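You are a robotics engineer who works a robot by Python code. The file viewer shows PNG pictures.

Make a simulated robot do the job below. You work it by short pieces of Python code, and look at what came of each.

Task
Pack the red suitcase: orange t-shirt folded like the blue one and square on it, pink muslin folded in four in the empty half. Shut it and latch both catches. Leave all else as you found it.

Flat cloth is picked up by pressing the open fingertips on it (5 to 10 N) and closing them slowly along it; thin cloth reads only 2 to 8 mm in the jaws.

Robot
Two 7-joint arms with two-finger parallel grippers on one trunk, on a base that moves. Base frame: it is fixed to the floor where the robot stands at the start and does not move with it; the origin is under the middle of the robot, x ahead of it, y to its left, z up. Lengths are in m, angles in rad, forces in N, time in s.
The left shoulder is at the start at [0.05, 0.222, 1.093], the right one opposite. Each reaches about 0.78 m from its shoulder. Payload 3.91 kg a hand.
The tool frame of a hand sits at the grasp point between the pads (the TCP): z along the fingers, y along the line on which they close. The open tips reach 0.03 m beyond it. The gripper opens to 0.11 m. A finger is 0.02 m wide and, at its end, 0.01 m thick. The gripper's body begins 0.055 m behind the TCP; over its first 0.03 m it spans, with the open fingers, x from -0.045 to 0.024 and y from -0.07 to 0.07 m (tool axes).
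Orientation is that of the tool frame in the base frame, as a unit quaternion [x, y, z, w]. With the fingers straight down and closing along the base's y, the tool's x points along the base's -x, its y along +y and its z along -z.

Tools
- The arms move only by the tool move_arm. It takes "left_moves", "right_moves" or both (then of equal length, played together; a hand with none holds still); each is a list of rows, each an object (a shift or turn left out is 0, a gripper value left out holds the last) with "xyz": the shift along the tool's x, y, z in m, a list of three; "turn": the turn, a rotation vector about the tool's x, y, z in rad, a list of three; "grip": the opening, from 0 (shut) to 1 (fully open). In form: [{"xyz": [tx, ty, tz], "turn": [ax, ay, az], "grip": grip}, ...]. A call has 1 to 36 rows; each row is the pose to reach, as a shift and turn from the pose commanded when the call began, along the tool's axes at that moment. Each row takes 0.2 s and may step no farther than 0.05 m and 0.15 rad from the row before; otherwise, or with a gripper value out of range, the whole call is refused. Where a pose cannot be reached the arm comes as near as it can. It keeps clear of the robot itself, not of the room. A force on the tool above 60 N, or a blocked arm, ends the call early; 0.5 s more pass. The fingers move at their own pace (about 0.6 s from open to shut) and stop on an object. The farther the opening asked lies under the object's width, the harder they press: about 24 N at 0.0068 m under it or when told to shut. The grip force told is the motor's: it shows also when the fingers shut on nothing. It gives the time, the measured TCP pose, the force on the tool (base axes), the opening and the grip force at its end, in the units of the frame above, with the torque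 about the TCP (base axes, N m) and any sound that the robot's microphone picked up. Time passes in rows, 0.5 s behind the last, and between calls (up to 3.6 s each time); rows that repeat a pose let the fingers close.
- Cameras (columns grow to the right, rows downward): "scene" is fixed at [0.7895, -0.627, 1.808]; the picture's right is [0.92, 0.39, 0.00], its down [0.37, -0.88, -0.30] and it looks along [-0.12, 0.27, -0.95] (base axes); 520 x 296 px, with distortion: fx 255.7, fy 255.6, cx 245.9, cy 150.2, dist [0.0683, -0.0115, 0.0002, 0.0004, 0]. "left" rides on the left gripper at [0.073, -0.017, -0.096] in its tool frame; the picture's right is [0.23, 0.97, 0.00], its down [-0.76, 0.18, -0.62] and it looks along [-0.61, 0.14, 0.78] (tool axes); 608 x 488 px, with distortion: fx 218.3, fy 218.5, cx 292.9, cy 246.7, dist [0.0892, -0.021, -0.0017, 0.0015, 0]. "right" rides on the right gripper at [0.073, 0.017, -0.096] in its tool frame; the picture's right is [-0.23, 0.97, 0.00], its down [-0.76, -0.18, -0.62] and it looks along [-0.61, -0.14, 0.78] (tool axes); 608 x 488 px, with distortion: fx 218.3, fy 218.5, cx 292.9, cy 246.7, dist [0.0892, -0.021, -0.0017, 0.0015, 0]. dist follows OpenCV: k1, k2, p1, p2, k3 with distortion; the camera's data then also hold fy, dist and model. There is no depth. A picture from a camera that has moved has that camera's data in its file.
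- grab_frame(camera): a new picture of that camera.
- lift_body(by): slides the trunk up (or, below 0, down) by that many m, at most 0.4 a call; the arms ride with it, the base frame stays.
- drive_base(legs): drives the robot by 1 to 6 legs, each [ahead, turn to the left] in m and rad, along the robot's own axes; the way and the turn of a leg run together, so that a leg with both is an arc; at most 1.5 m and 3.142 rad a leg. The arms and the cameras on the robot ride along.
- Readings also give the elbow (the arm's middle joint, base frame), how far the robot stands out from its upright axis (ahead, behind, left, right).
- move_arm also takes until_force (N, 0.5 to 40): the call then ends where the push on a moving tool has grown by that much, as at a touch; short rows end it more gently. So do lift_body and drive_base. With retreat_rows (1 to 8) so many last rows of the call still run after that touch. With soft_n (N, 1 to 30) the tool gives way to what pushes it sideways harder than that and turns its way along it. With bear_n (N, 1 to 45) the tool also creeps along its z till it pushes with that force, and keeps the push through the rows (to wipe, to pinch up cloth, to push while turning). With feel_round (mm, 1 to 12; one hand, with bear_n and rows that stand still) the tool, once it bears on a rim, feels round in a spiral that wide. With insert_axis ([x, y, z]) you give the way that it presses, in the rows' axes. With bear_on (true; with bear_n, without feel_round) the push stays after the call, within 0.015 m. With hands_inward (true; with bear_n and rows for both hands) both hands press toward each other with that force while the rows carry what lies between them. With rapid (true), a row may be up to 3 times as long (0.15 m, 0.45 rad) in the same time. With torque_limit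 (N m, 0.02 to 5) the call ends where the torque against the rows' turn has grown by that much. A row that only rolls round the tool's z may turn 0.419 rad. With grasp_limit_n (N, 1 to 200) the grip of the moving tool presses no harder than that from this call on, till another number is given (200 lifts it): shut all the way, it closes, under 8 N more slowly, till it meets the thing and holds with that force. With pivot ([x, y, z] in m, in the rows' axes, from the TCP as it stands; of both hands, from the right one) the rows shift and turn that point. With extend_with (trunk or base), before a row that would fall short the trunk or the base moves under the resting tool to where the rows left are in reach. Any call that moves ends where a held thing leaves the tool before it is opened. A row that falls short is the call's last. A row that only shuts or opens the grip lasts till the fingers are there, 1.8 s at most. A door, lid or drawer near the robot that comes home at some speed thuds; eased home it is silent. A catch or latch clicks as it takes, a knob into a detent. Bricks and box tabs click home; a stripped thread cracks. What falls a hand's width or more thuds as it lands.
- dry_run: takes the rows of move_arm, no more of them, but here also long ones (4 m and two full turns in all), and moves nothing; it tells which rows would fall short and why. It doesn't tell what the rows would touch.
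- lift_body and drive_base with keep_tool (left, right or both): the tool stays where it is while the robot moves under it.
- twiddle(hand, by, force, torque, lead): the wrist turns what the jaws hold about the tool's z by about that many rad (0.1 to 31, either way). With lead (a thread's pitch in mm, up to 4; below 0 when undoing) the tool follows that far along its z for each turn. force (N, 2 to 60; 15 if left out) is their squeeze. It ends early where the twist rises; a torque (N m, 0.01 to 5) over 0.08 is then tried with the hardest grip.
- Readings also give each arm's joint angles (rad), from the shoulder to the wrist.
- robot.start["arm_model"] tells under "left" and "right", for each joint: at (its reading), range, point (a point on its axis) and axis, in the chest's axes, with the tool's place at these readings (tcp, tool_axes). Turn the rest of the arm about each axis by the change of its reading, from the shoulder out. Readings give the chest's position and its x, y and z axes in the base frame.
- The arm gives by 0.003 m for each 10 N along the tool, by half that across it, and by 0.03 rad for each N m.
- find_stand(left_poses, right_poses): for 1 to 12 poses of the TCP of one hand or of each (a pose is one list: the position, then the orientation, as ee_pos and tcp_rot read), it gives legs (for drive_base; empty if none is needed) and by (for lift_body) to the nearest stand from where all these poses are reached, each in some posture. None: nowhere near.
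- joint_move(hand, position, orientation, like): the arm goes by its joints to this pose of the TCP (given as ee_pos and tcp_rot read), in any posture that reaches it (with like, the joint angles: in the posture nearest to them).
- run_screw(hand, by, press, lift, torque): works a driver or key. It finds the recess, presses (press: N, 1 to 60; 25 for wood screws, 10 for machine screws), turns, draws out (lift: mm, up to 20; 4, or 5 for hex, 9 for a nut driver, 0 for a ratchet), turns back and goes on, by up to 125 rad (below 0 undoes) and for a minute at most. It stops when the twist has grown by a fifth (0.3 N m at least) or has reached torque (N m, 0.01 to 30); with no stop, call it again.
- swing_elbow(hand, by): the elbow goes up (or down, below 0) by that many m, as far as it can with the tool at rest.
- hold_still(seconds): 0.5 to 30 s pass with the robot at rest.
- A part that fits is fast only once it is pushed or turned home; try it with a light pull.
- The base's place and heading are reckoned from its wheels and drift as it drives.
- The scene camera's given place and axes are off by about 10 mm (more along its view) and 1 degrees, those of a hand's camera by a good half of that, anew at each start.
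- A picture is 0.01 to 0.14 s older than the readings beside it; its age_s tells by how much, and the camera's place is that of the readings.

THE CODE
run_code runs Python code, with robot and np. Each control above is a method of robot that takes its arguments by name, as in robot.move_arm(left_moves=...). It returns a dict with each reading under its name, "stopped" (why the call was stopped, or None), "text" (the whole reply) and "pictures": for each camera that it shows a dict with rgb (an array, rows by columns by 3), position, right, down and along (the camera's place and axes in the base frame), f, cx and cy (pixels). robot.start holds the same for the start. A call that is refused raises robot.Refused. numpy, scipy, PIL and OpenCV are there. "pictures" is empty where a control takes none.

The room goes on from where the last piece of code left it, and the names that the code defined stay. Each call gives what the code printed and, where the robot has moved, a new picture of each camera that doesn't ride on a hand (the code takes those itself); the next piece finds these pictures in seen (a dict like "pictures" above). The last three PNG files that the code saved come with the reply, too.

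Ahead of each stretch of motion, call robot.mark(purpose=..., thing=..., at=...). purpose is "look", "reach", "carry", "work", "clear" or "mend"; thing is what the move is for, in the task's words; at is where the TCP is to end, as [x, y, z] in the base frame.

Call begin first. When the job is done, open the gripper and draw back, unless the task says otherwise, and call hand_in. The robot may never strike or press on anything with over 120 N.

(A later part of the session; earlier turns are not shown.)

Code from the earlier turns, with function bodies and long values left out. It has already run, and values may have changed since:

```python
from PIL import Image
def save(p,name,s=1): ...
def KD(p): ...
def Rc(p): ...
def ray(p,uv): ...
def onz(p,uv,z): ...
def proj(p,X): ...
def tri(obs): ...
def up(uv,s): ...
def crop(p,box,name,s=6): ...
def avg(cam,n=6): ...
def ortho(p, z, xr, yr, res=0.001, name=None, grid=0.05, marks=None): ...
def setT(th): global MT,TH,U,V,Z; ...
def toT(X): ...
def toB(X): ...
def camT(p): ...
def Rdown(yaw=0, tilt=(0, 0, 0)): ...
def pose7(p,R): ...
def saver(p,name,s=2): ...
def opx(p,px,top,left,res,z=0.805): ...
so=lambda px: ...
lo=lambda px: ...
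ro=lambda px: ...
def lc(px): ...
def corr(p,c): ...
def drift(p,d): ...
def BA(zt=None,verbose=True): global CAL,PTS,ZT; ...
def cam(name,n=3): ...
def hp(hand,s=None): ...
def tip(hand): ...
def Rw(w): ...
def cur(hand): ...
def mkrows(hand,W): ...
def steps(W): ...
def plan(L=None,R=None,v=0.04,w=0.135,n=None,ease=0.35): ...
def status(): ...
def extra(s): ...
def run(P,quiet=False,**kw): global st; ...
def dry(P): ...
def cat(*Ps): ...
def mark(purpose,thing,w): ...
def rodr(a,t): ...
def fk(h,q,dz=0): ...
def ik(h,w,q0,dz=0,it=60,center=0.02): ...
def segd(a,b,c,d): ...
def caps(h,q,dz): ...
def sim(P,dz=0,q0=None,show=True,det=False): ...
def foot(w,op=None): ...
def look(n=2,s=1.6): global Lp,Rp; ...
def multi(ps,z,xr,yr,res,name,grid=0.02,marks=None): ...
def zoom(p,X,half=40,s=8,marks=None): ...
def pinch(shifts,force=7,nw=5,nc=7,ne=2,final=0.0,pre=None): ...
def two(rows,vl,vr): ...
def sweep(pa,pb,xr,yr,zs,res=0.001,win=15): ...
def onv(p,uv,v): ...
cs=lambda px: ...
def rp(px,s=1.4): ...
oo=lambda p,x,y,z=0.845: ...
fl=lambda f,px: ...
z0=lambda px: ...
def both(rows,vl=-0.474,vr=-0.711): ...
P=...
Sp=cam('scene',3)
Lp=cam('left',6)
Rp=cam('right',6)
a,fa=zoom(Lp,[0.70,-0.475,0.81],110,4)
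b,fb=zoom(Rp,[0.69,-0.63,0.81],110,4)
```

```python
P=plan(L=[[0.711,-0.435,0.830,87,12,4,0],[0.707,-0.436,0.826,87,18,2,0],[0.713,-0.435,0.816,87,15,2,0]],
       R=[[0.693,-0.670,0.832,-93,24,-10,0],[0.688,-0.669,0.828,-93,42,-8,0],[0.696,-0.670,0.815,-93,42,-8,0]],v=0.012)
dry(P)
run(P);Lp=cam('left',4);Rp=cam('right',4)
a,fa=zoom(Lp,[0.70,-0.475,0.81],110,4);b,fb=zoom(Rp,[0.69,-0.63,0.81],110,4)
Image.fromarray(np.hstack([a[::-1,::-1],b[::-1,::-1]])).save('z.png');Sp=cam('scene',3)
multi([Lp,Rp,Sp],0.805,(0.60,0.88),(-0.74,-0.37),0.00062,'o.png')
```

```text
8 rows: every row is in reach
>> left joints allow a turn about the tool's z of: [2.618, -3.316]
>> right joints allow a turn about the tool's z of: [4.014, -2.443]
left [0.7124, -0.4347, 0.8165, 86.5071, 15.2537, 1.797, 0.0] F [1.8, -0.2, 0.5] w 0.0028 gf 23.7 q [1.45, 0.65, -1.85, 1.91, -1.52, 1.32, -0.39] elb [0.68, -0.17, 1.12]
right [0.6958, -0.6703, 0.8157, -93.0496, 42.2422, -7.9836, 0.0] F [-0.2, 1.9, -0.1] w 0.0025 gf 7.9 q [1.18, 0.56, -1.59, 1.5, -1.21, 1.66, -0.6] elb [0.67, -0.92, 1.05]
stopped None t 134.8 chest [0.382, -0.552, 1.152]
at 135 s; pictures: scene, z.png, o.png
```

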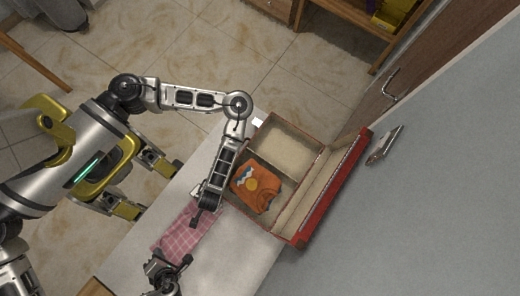

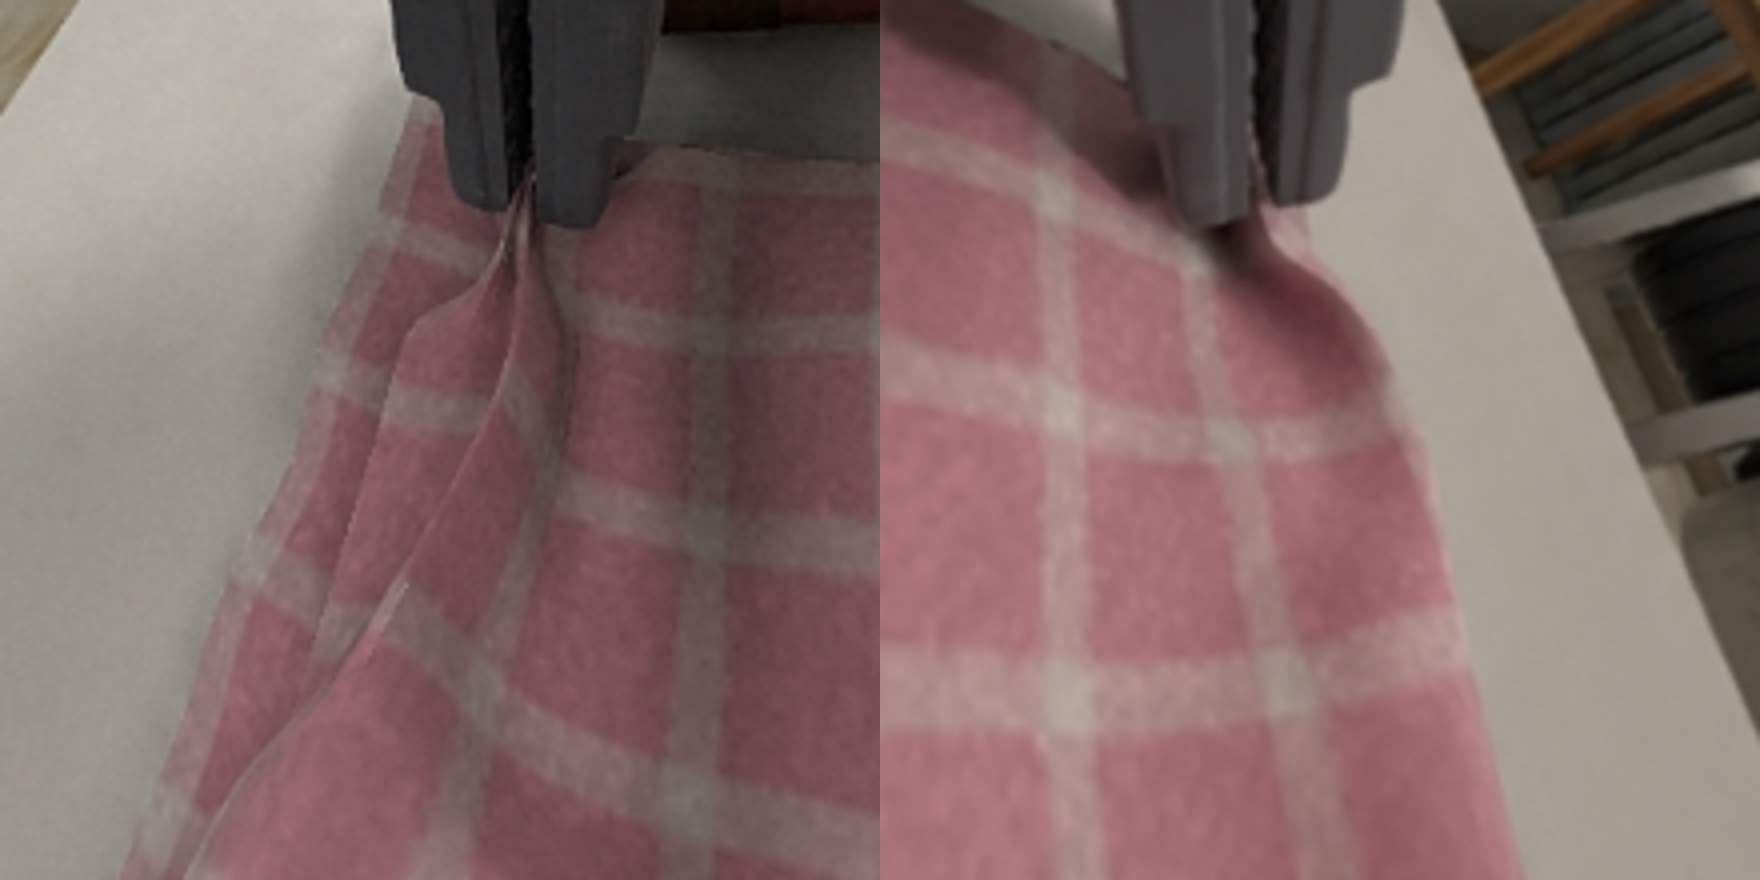

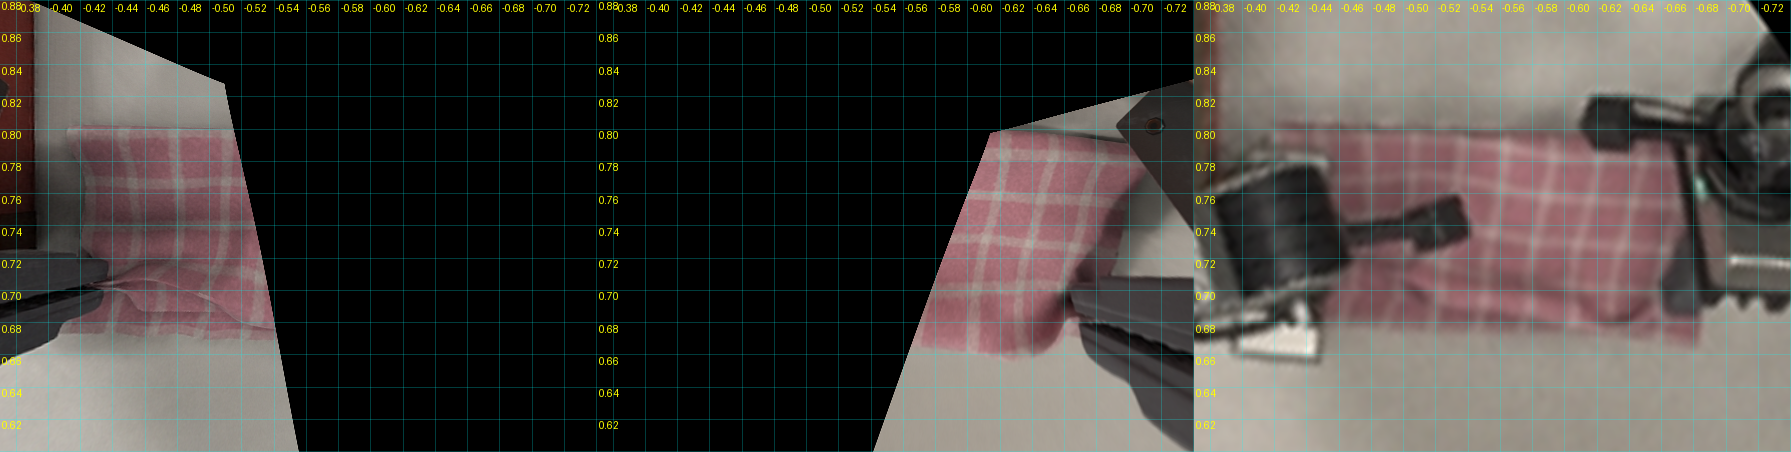

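```python
P=plan(L=[[0.722,-0.436,0.838,87,14,2,0],[0.738,-0.437,0.860,87,14,2,0]],
       R=[[0.707,-0.672,0.838,-93,32,-5,0],[0.727,-0.674,0.860,-93,24,-3,0]],v=0.015)
sim(P);dry(P)
mark('mend','pink muslin',P['left'][-1])
run(P);Lp=cam('left',4);Rp=cam('right',4)
a,fa=zoom(Lp,[0.725,-0.485,0.84],130,3);b,fb=zoom(Rp,[0.715,-0.625,0.84],130,3)
Image.fromarray(np.hstack([a[::-1,::-1],b[::-1,::-1]])).save('z.png');Sp=cam('scene',3)
multi([Lp,Rp,Sp],0.805,(0.60,0.88),(-0.74,-0.37),0.00062,'o.png')
```

```text
N 5 {'left': (0.0, 4), 'right': (0.0, 0)} gap 0.042 4 {'left': [1.5, 0.65, -1.75, 1.88, -1.45, 1.43, -0.41], 'right': [1.41, 0.62, -1.66, 1.75, -1.34, 1.55, -0.42]}
5 rows: every row is in reach
>> left joints allow a turn about the tool's z of: [2.618, -3.665]
>> right joints allow a turn about the tool's z of: [3.491, -2.618]
left [0.7386, -0.4378, 0.8604, 87.1777, 13.867, 1.8347, 0.0] F [1.6, -0.0, -0.6] w 0.0028 gf 24.0 q [1.52, 0.64, -1.78, 1.87, -1.44, 1.4, -0.41] elb [0.69, -0.17, 1.14]
right [0.727, -0.6737, 0.8596, -93.0632, 24.1692, -3.3627, 0.0] F [-3.2, -0.4, -2.5] w 0.0025 gf 7.0 q [1.34, 0.62, -1.58, 1.74, -1.38, 1.6, -0.41] elb [0.68, -0.94, 1.1]
stopped None t 136.3 chest [0.382, -0.552, 1.154]
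at 136 s; pictures: scene, z.png, o.png
```

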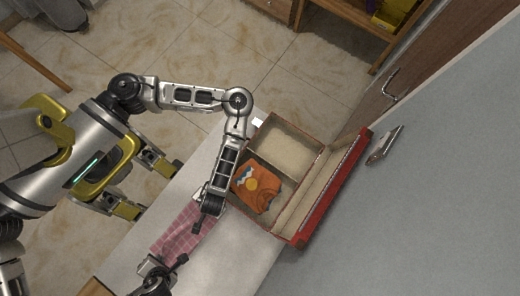

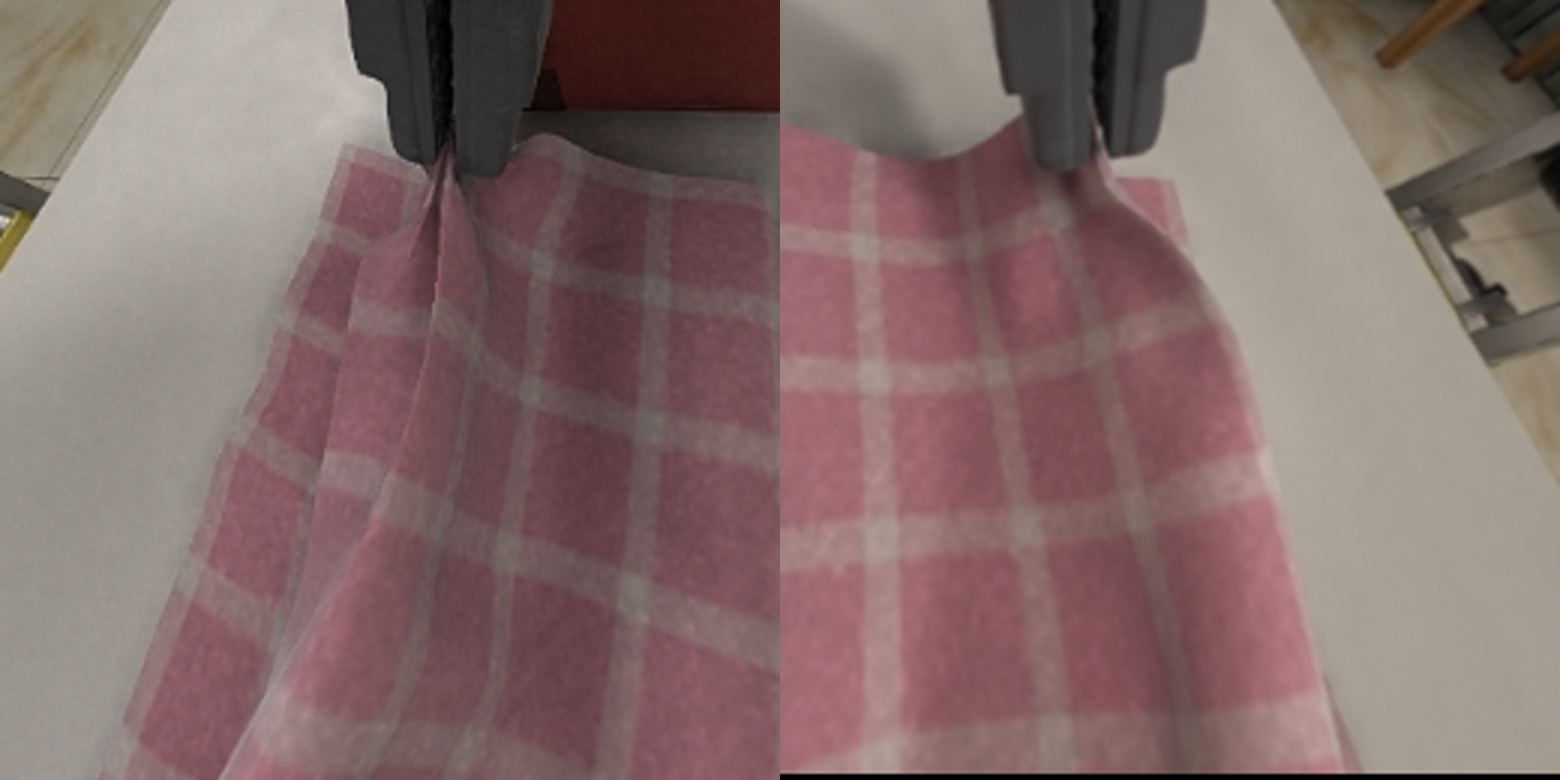

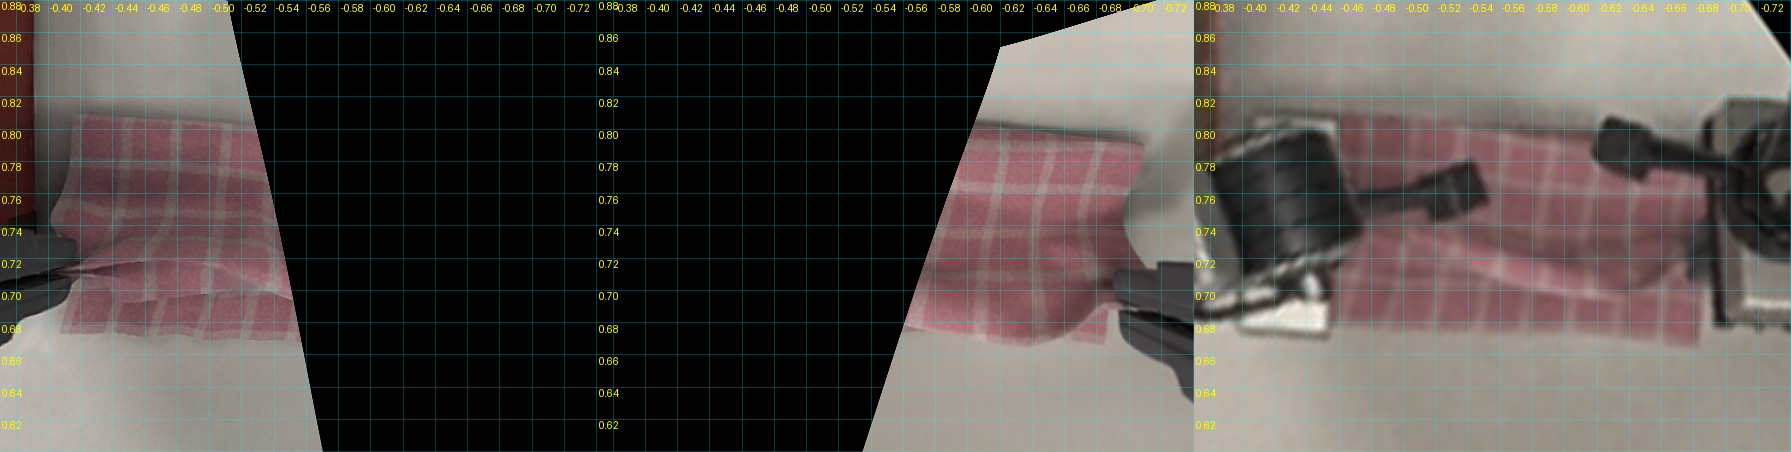

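```python
P=plan(L=[[0.718,-0.433,0.856,87,14,2,0],[0.712,-0.436,0.842,87,14,2,0],[0.720,-0.439,0.824,87,10,2,0],[0.730,-0.440,0.812,87,6,2,0]],
       R=[[0.706,-0.674,0.856,-93,20,-3,0],[0.702,-0.670,0.842,-93,18,-3,0],[0.712,-0.668,0.824,-93,12,-3,0],[0.724,-0.668,0.812,-93,6,-3,0]],v=0.01)
sim(P);dry(P)
mark('work','pink muslin',P['left'][-1])
run(P);Lp=cam('left',4);Rp=cam('right',4)
a,fa=zoom(Lp,[0.715,-0.485,0.81],130,3);b,fb=zoom(Rp,[0.705,-0.625,0.81],130,3)
Image.fromarray(np.hstack([a[::-1,::-1],b[::-1,::-1]])).save('z.png');Sp=cam('scene',3)
multi([Lp,Rp,Sp],0.805,(0.60,0.88),(-0.74,-0.37),0.00062,'o.png')
```

```text
N 8 {'left': (0.0, 7), 'right': (0.0, 0)} gap 0.031 7 {'left': [1.4, 0.67, -1.8, 1.97, -1.72, 1.31, -0.29], 'right': [1.34, 0.68, -1.73, 1.99, -1.75, 1.34, -0.2]}
8 rows: every row is in reach
>> left joints allow a turn about the tool's z of: [2.618, -3.316]
>> right joints allow a turn about the tool's z of: [3.491, -2.793]
left [0.73, -0.4398, 0.8114, 87.0431, 6.0815, 1.9668, 0.0] F [0.5, -0.9, 0.7] w 0.0028 gf 24.6 q [1.47, 0.65, -1.88, 1.97, -1.68, 1.25, -0.28] elb [0.68, -0.17, 1.12]
right [0.7242, -0.6682, 0.8118, -92.6357, 6.1281, -2.6547, 0.0] F [-1.7, -1.0, -0.4] w 0.0025 gf 6.7 q [1.28, 0.68, -1.67, 1.99, -1.77, 1.4, -0.21] elb [0.66, -0.95, 1.08]
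stopped None t 138.4 chest [0.382, -0.552, 1.152]
at 138 s; pictures: scene, z.png, o.png
```

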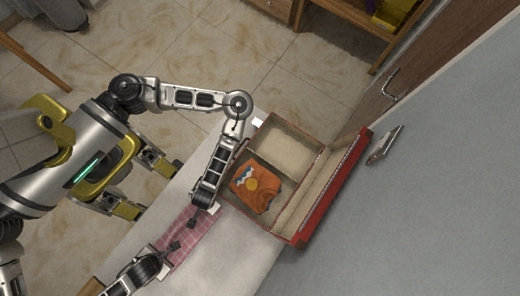

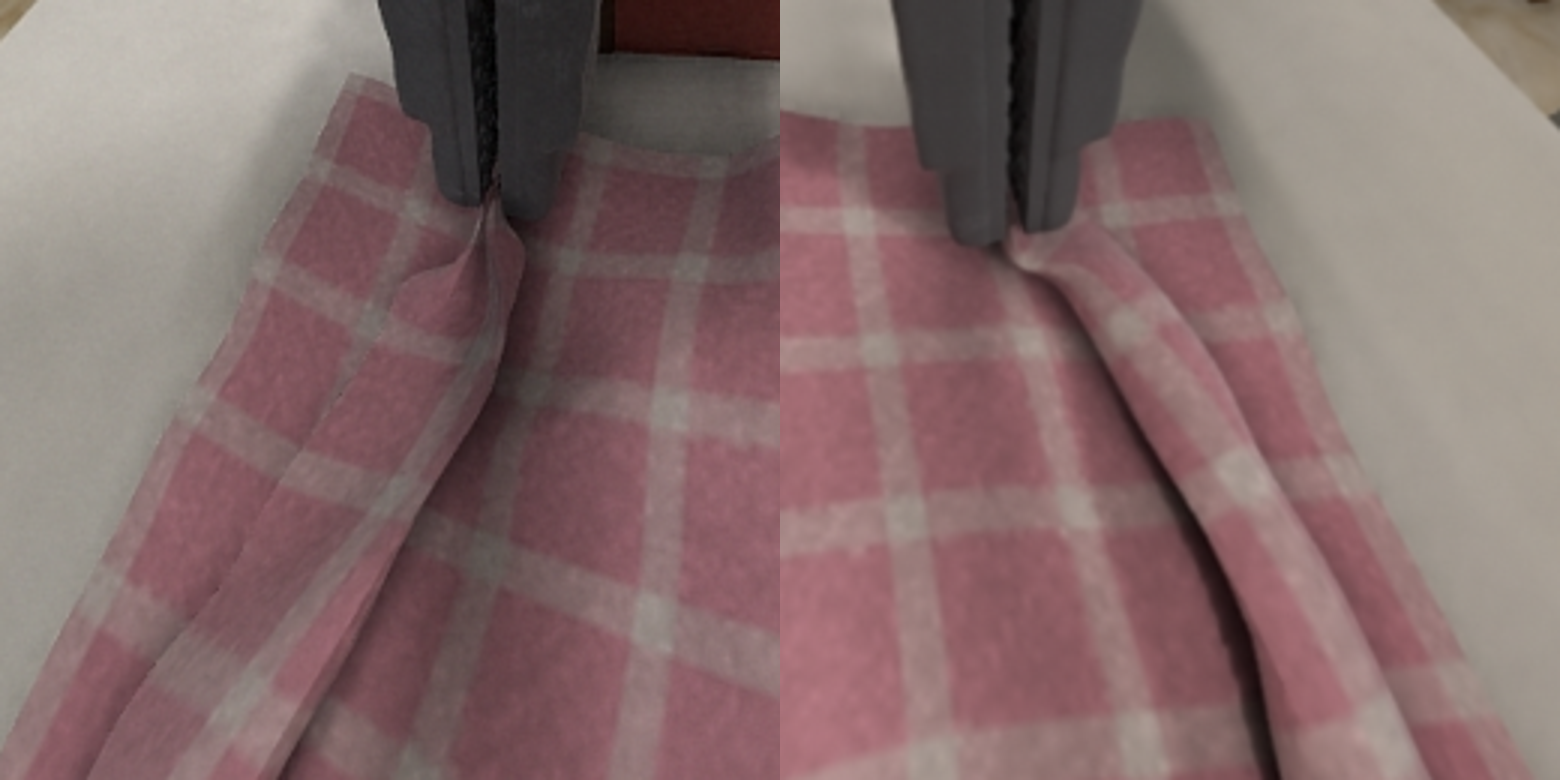

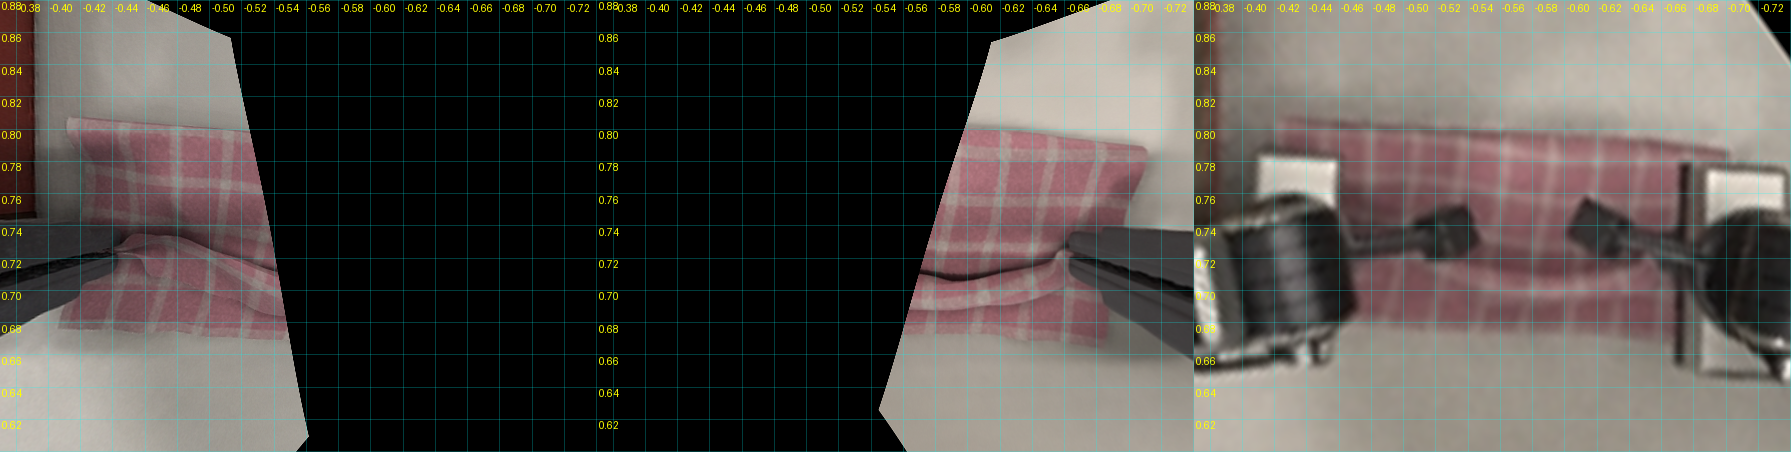

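```python
rows=[(0.0,0.812,8,0.010),(0.001,0.813,12,0.022),(0.0,0.8145,16,0.028),(-0.010,0.8145,17,0.028),(-0.022,0.8145,17,0.028),(-0.034,0.8145,17,0.028),(-0.046,0.816,16,0.028),(-0.055,0.828,13,0.028),(-0.058,0.852,8,0.028),(-0.055,0.88,3,0.028),(-0.05,0.90,0,0.028),(-0.047,0.908,0,0.028)]
W={'left':np.array([[0.729+d,-0.438+0.004*min(1,-d/0.04),z,87,lu,2+(z-0.812)*100,o] for d,z,lu,o in rows]),'right':np.array([[0.721+d,-0.668,z,-93,lu,-3-(z-0.812)*100,o] for d,z,lu,o in rows])}
dry(W)
mark('clear','pink muslin',W['left'][-1])
run(W);look(n=3,s=1.3);Sp=cam('scene',3)
multi([Lp,Rp,Sp],0.805,(0.60,0.88),(-0.74,-0.37),0.00062,'o.png')
```

```text
12 rows: every row is in reach
>> left joints allow a turn about the tool's z of: [2.793, -3.142]
>> right joints allow a turn about the tool's z of: [2.967, -2.967]
left [0.6818, -0.4337, 0.9083, 86.9714, -0.2261, 11.8049, 0.028] F [1.1, -0.8, 0.1] w 0.0278 gf 0.0 q [1.63, 0.92, -1.75, 2.38, -1.63, 1.25, -0.16] elb [0.63, -0.11, 1.16]
right [0.6743, -0.6681, 0.9081, -93.2825, -0.4449, -12.7596, 0.028] F [-2.2, -1.4, -2.0] w 0.0285 gf 0.0 q [1.39, 0.92, -1.51, 2.4, -1.69, 1.37, -0.05] elb [0.62, -1.0, 1.12]
stopped None t 141.2 chest [0.382, -0.552, 1.152]
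at 141 s; pictures: scene, l.png, r.png, o.png
```

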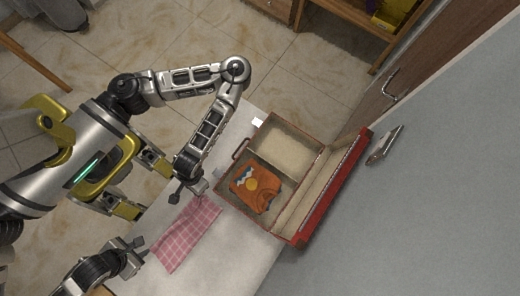

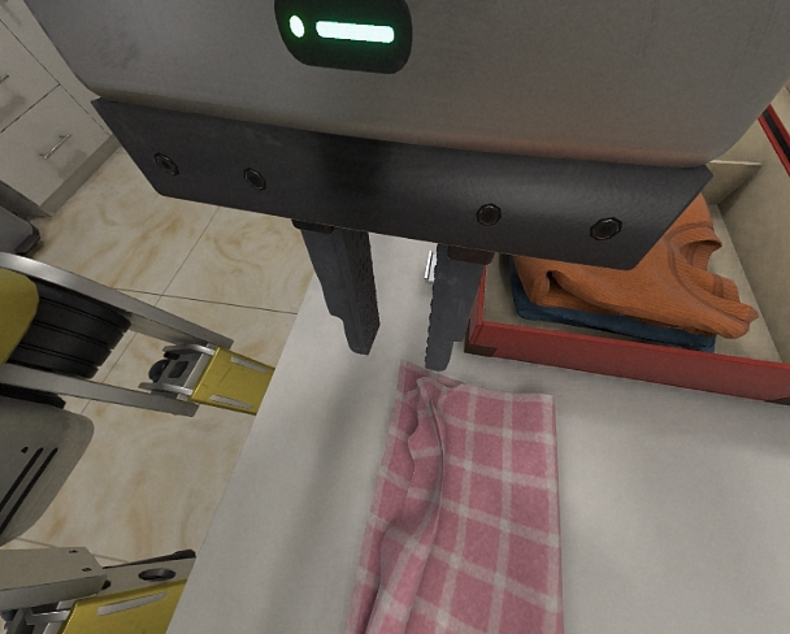

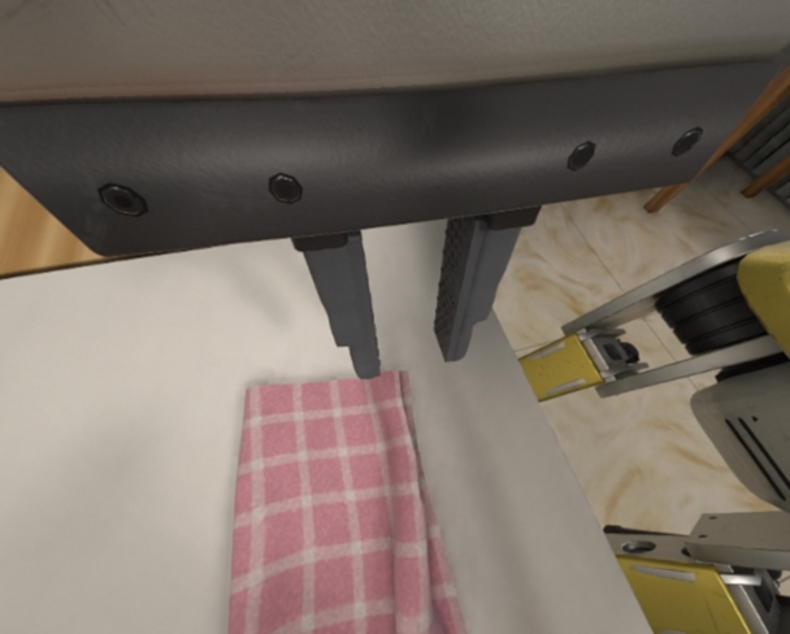

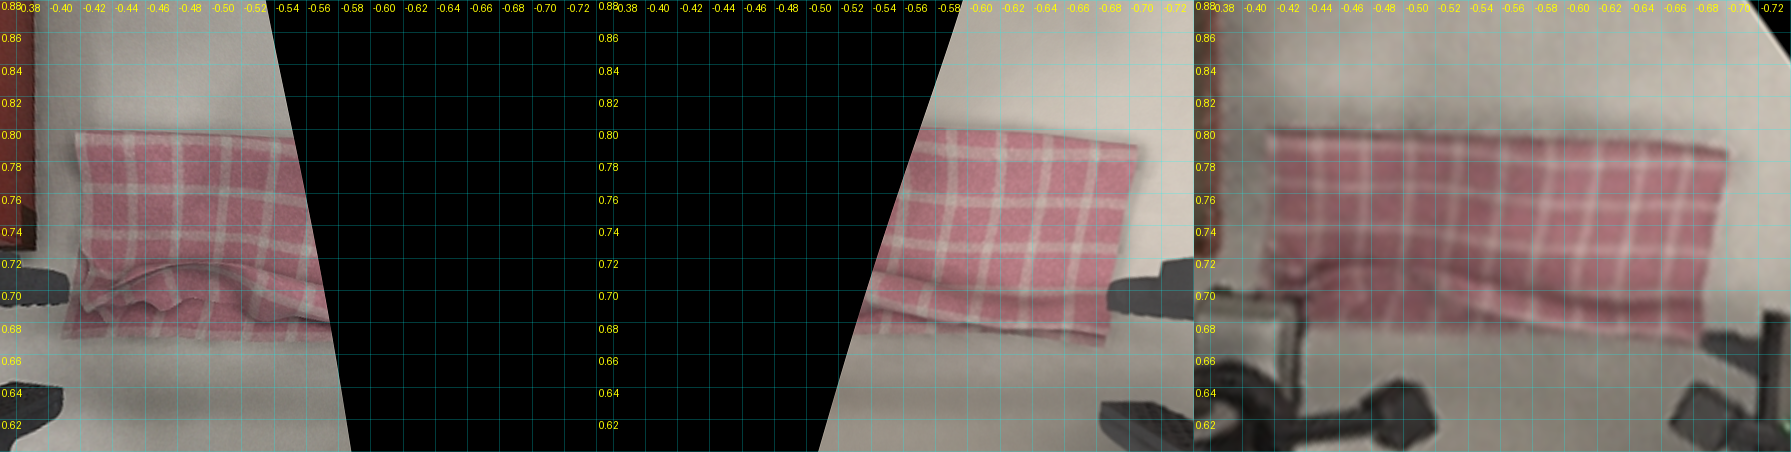

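```python
Lg=[0.686,-0.675,0.822,-6,-13,1.4,0.032];Rg=[0.774,-0.688,0.822,-186,13,-1.4,0.032]
P=plan(L=[[0.665,-0.50,0.905,45,-6,8,0.032],[0.675,-0.61,0.875,5,-12,3,0.032],Lg],R=[[0.75,-0.72,0.905,-140,6,-8,0.032],[0.785,-0.705,0.875,-178,13,-3,0.032],Rg],v=0.035)
sim(P);dry(P)
P2=plan(L=[Lg,[0.686,-0.715,0.81,-6,-13,1.4,0],[0.686,-0.60,0.90,-4,-13,5,0],[0.686,-0.485,0.815,-3,-13,15,0]],R=[Rg,[0.774,-0.727,0.81,-186,13,-1.4,0],[0.774,-0.608,0.90,-184,13,5,0],[0.774,-0.49,0.815,-183,13,15,0]])
sim(cat(P,P2));dry(cat(P,{h:W[-13:] for h,W in P2.items()}))
```

```text
N 16 {'left': (0.0, 4), 'right': (0.0, 0)} gap 0.051 15 {'left': [1.52, -0.2, -1.92, 1.72, -1.91, 1.32, -1.22], 'right': [1.41, 0.61, -1.74, 1.69, -1.52, 1.42, 1.16]}
16 rows: every row is in reach
N 41 {'left': (0.0001, 40), 'right': (0.0001, 40)} gap 0.032 27 {'left': [1.4, 0.71, -1.98, 2.36, -2.34, 1.11, -1.34], 'right': [1.42, -0.25, -1.87, 0.97, -1.42, 1.6, 1.26]}
29 rows: every row is in reach
at 141 s; pictures: scene
```

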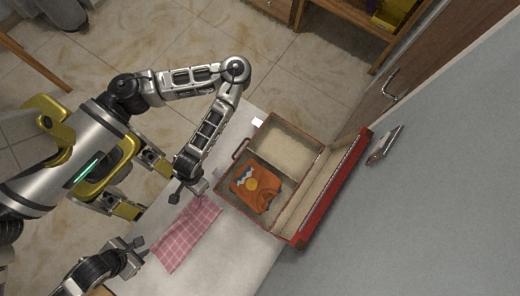

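```python
mark('reach','pink muslin',Lg)
run(P);Lp=cam('left');Rp=cam('right')
mk=foot(cur('left'))+foot(cur('right'))
multi([Lp,Rp],0.805,(0.63,0.83),(-0.76,-0.56),0.00028,'o.png',marks=mk);saver(Lp,'l.png',1.4);saver(Rp,'r.png',1.4)
```

```text
>> left joints allow a turn about the tool's z of: [1.745, -4.887]
>> right joints allow a turn about the tool's z of: [1.745, -4.014]
left [0.6856, -0.6746, 0.8211, -6.0291, -12.9677, 1.179, 0.032] F [0.3, -1.5, -0.3] w 0.0308 gf 0.0 q [1.54, -0.21, -1.94, 1.72, -1.88, 1.29, -1.21] elb [0.72, -0.41, 1.14]
right [0.7736, -0.6877, 0.8211, -185.6883, 13.1075, -1.3617, 0.032] F [-1.6, -0.6, 0.6] w 0.0315 gf 0.1 q [1.34, 0.62, -1.65, 1.69, -1.58, 1.48, 1.16] elb [0.67, -0.93, 1.09]
stopped None t 144.8 chest [0.382, -0.552, 1.154]
at 145 s; pictures: scene, o.png, l.png, r.png
```

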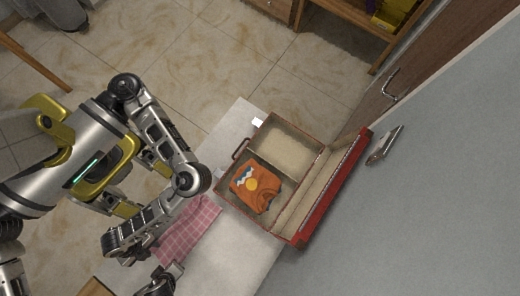

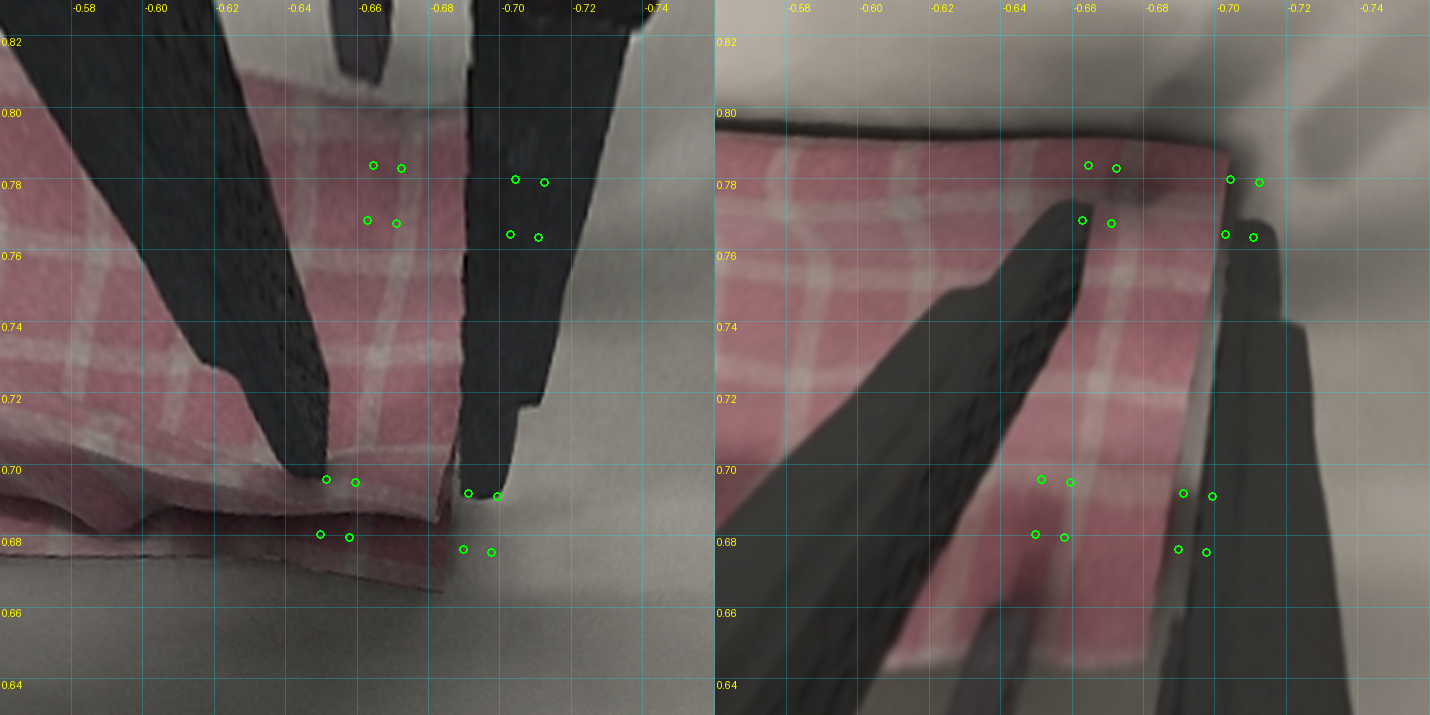

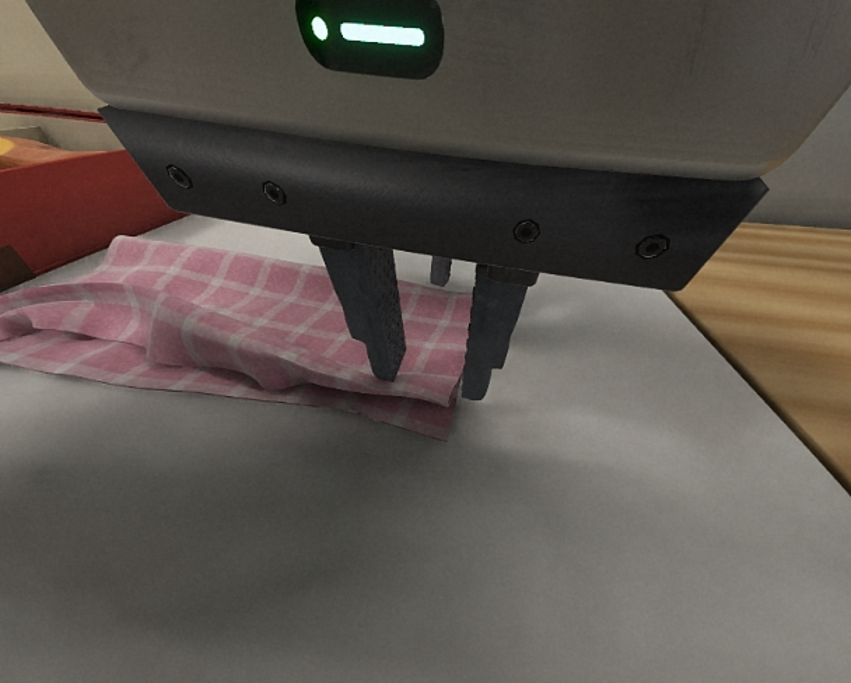

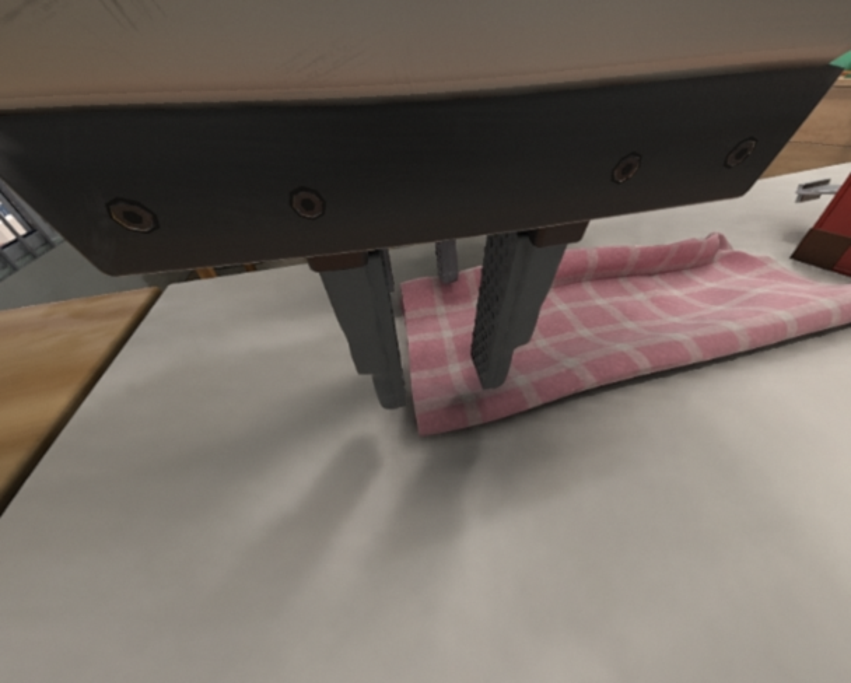

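```python
mark('work','pink muslin',[0.689,-0.662,0.804,-6,-13,1.4,0])
run(plan(L=[[0.685,-0.672,0.812,-6,-13,1.4,0.032]],R=[[0.775,-0.686,0.812,-186,13,-1.4,0.032]],v=0.012),quiet=True)
pinch({'left':(0.001,0.009),'right':(0.001,0.009)},nw=4,nc=7)
look(s=1.4)
```

```text
>> left joints allow a turn about the tool's z of: [1.745, -4.887]
>> right joints allow a turn about the tool's z of: [1.745, -4.014]
>> left joints allow a turn about the tool's z of: [1.92, -4.887]
>> right joints allow a turn about the tool's z of: [1.745, -4.189]
left [0.6881, -0.6653, 0.805, -6.0491, -13.0187, 1.7554, 0.0] F [0.7, -3.1, 7.3] w 0.0067 gf 9.0 q [1.52, -0.18, -1.98, 1.74, -1.93, 1.25, -1.2] elb [0.72, -0.41, 1.13]
right [0.7733, -0.6772, 0.804, -186.2763, 12.9733, -1.2077, 0.0] F [-1.9, -2.5, 8.0] w 0.008 gf 12.3 q [1.3, 0.58, -1.66, 1.65, -1.61, 1.45, 1.18] elb [0.68, -0.92, 1.08]
stopped None t 148.2 chest [0.381, -0.552, 1.154]
at 148 s; pictures: scene, l.png, r.png
```

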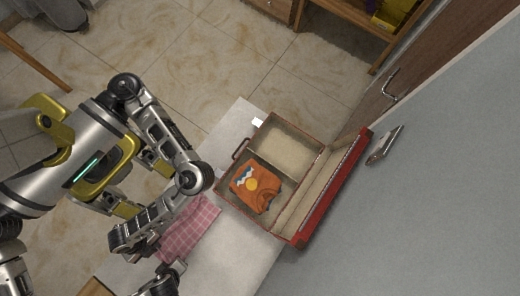

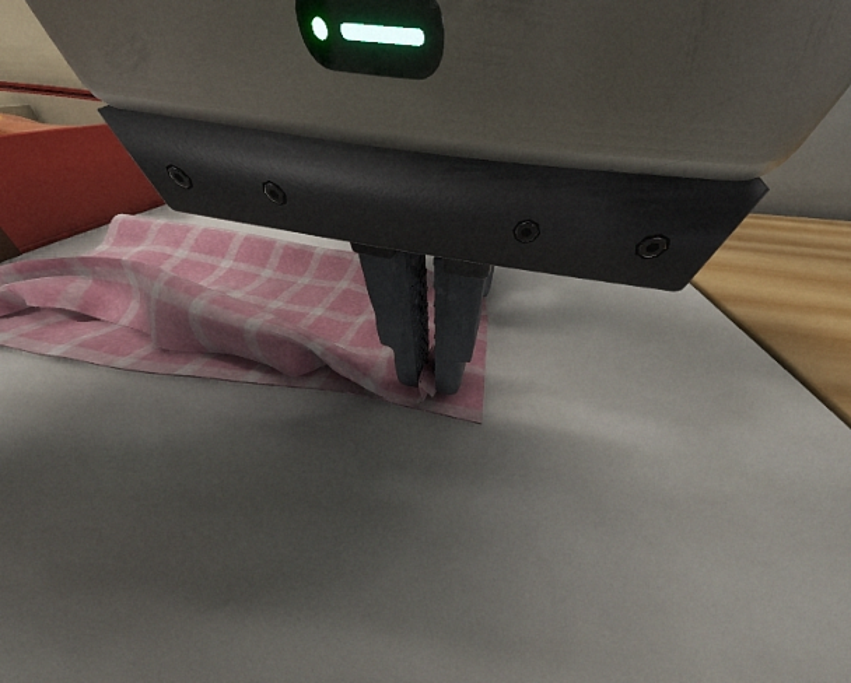

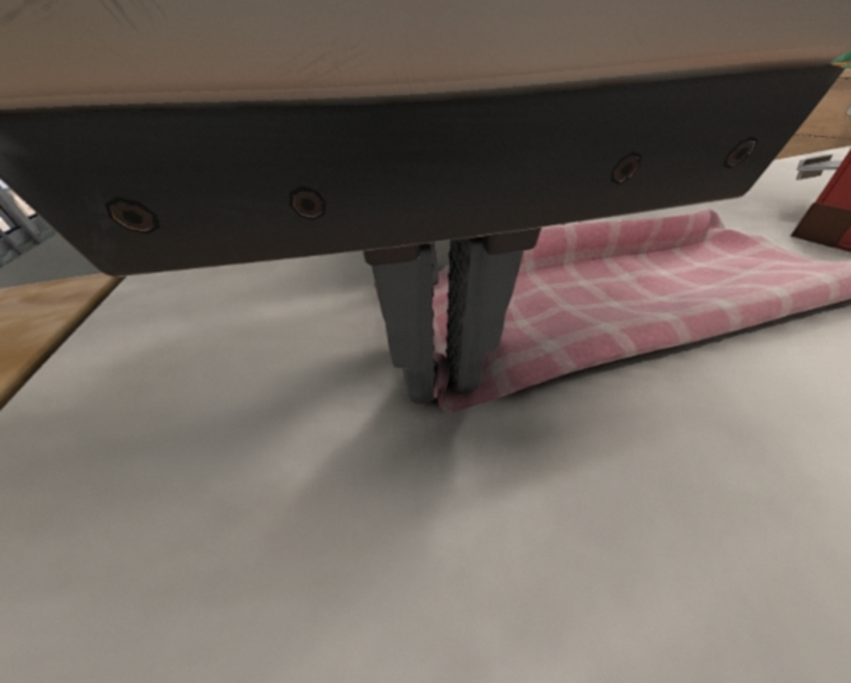

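```python
W=np.array([[0.688,-0.665,0.806,-6,-13,1.4,0.012],[0.687,-0.665,0.809,-6,-13,1.0,0.026],[0.684,-0.6645,0.811,-6,-14,0.5,0.032],[0.6805,-0.664,0.810,-6,-15,0,0.032],[0.6795,-0.664,0.808,-6,-15,0,0.032]])
mark('mend','pink muslin',W[-1])
run({'left':W},quiet=True)
pinch({'left':(0.001,0.008)},force=8,nw=3,nc=8)
Lp=cam('left',4);a,fa=zoom(Lp,cur('left')[:3],90,5);Image.fromarray(a[::-1,::-1]).save('z.png')
```

```text
>> left joints allow a turn about the tool's z of: [1.92, -4.712]
>> left joints allow a turn about the tool's z of: [1.92, -4.712]
left [0.6808, -0.6551, 0.8044, -6.0892, -15.3294, 0.1055, 0.0] F [0.8, -2.0, 8.5] w 0.0053 gf 16.1 q [1.53, -0.2, -2.01, 1.78, -1.96, 1.29, -1.14] elb [0.72, -0.41, 1.13]
right [0.7733, -0.6769, 0.804, -186.1627, 12.9768, -1.195, 0.0] F [-1.6, -1.8, 6.8] w 0.0083 gf 12.7 q [1.3, 0.58, -1.66, 1.65, -1.61, 1.45, 1.18] elb [0.68, -0.92, 1.08]
stopped None t 153.0 chest [0.382, -0.552, 1.154]
at 153 s; pictures: scene, z.png
```

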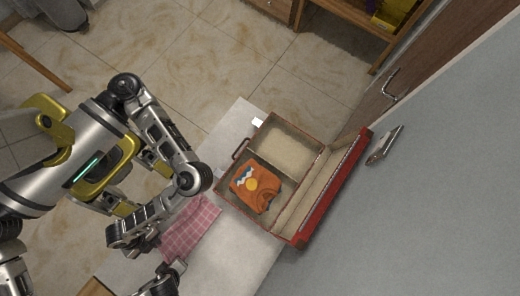

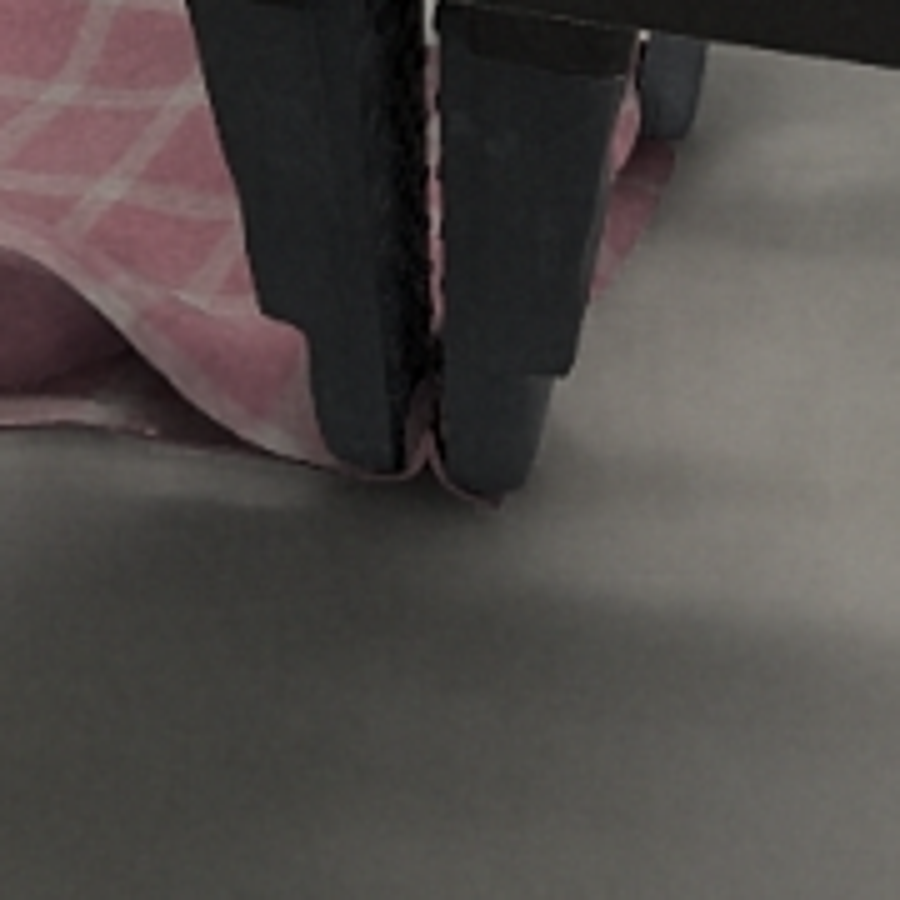

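```python
P=plan(L=[[0.681,-0.675,0.811,-6,-14,0,0],[0.681,-0.700,0.814,-6,-14,0,0],[0.681,-0.665,0.85,-5,-14,2,0],[0.682,-0.60,0.895,-4,-14,6,0]],
       R=[[0.773,-0.695,0.810,-186,13,-1,0],[0.773,-0.717,0.813,-186,13,-1,0],[0.773,-0.68,0.85,-185,13,2,0],[0.774,-0.612,0.895,-184,13,6,0]],v=0.02)
dry(P)
mark('work','pink muslin',P['left'][-1])
run(P);look(n=2,s=1.3);Sp=cam('scene',3)
multi([Lp,Rp,Sp],0.805,(0.60,0.88),(-0.74,-0.37),0.00062,'o.png')
```

```text
10 rows: every row is in reach
>> left joints allow a turn about the tool's z of: [1.92, -4.538]
>> right joints allow a turn about the tool's z of: [1.571, -4.189]
left [0.6835, -0.599, 0.8919, -3.9612, -13.7563, 5.7215, 0.0] F [0.0, -0.9, -0.8] w 0.0053 gf 16.2 q [1.69, 0.11, -1.84, 2.13, -1.87, 1.31, -1.13] elb [0.73, -0.32, 1.18]
right [0.7734, -0.6122, 0.8916, -184.1893, 12.974, 6.0595, 0.0] F [-1.1, -2.6, -0.7] w 0.0083 gf 12.5 q [1.47, 0.34, -1.6, 1.6, -1.49, 1.68, 1.34] elb [0.72, -0.86, 1.12]
stopped None t 155.5 chest [0.382, -0.552, 1.154]
at 156 s; pictures: scene, l.png, r.png, o.png
```

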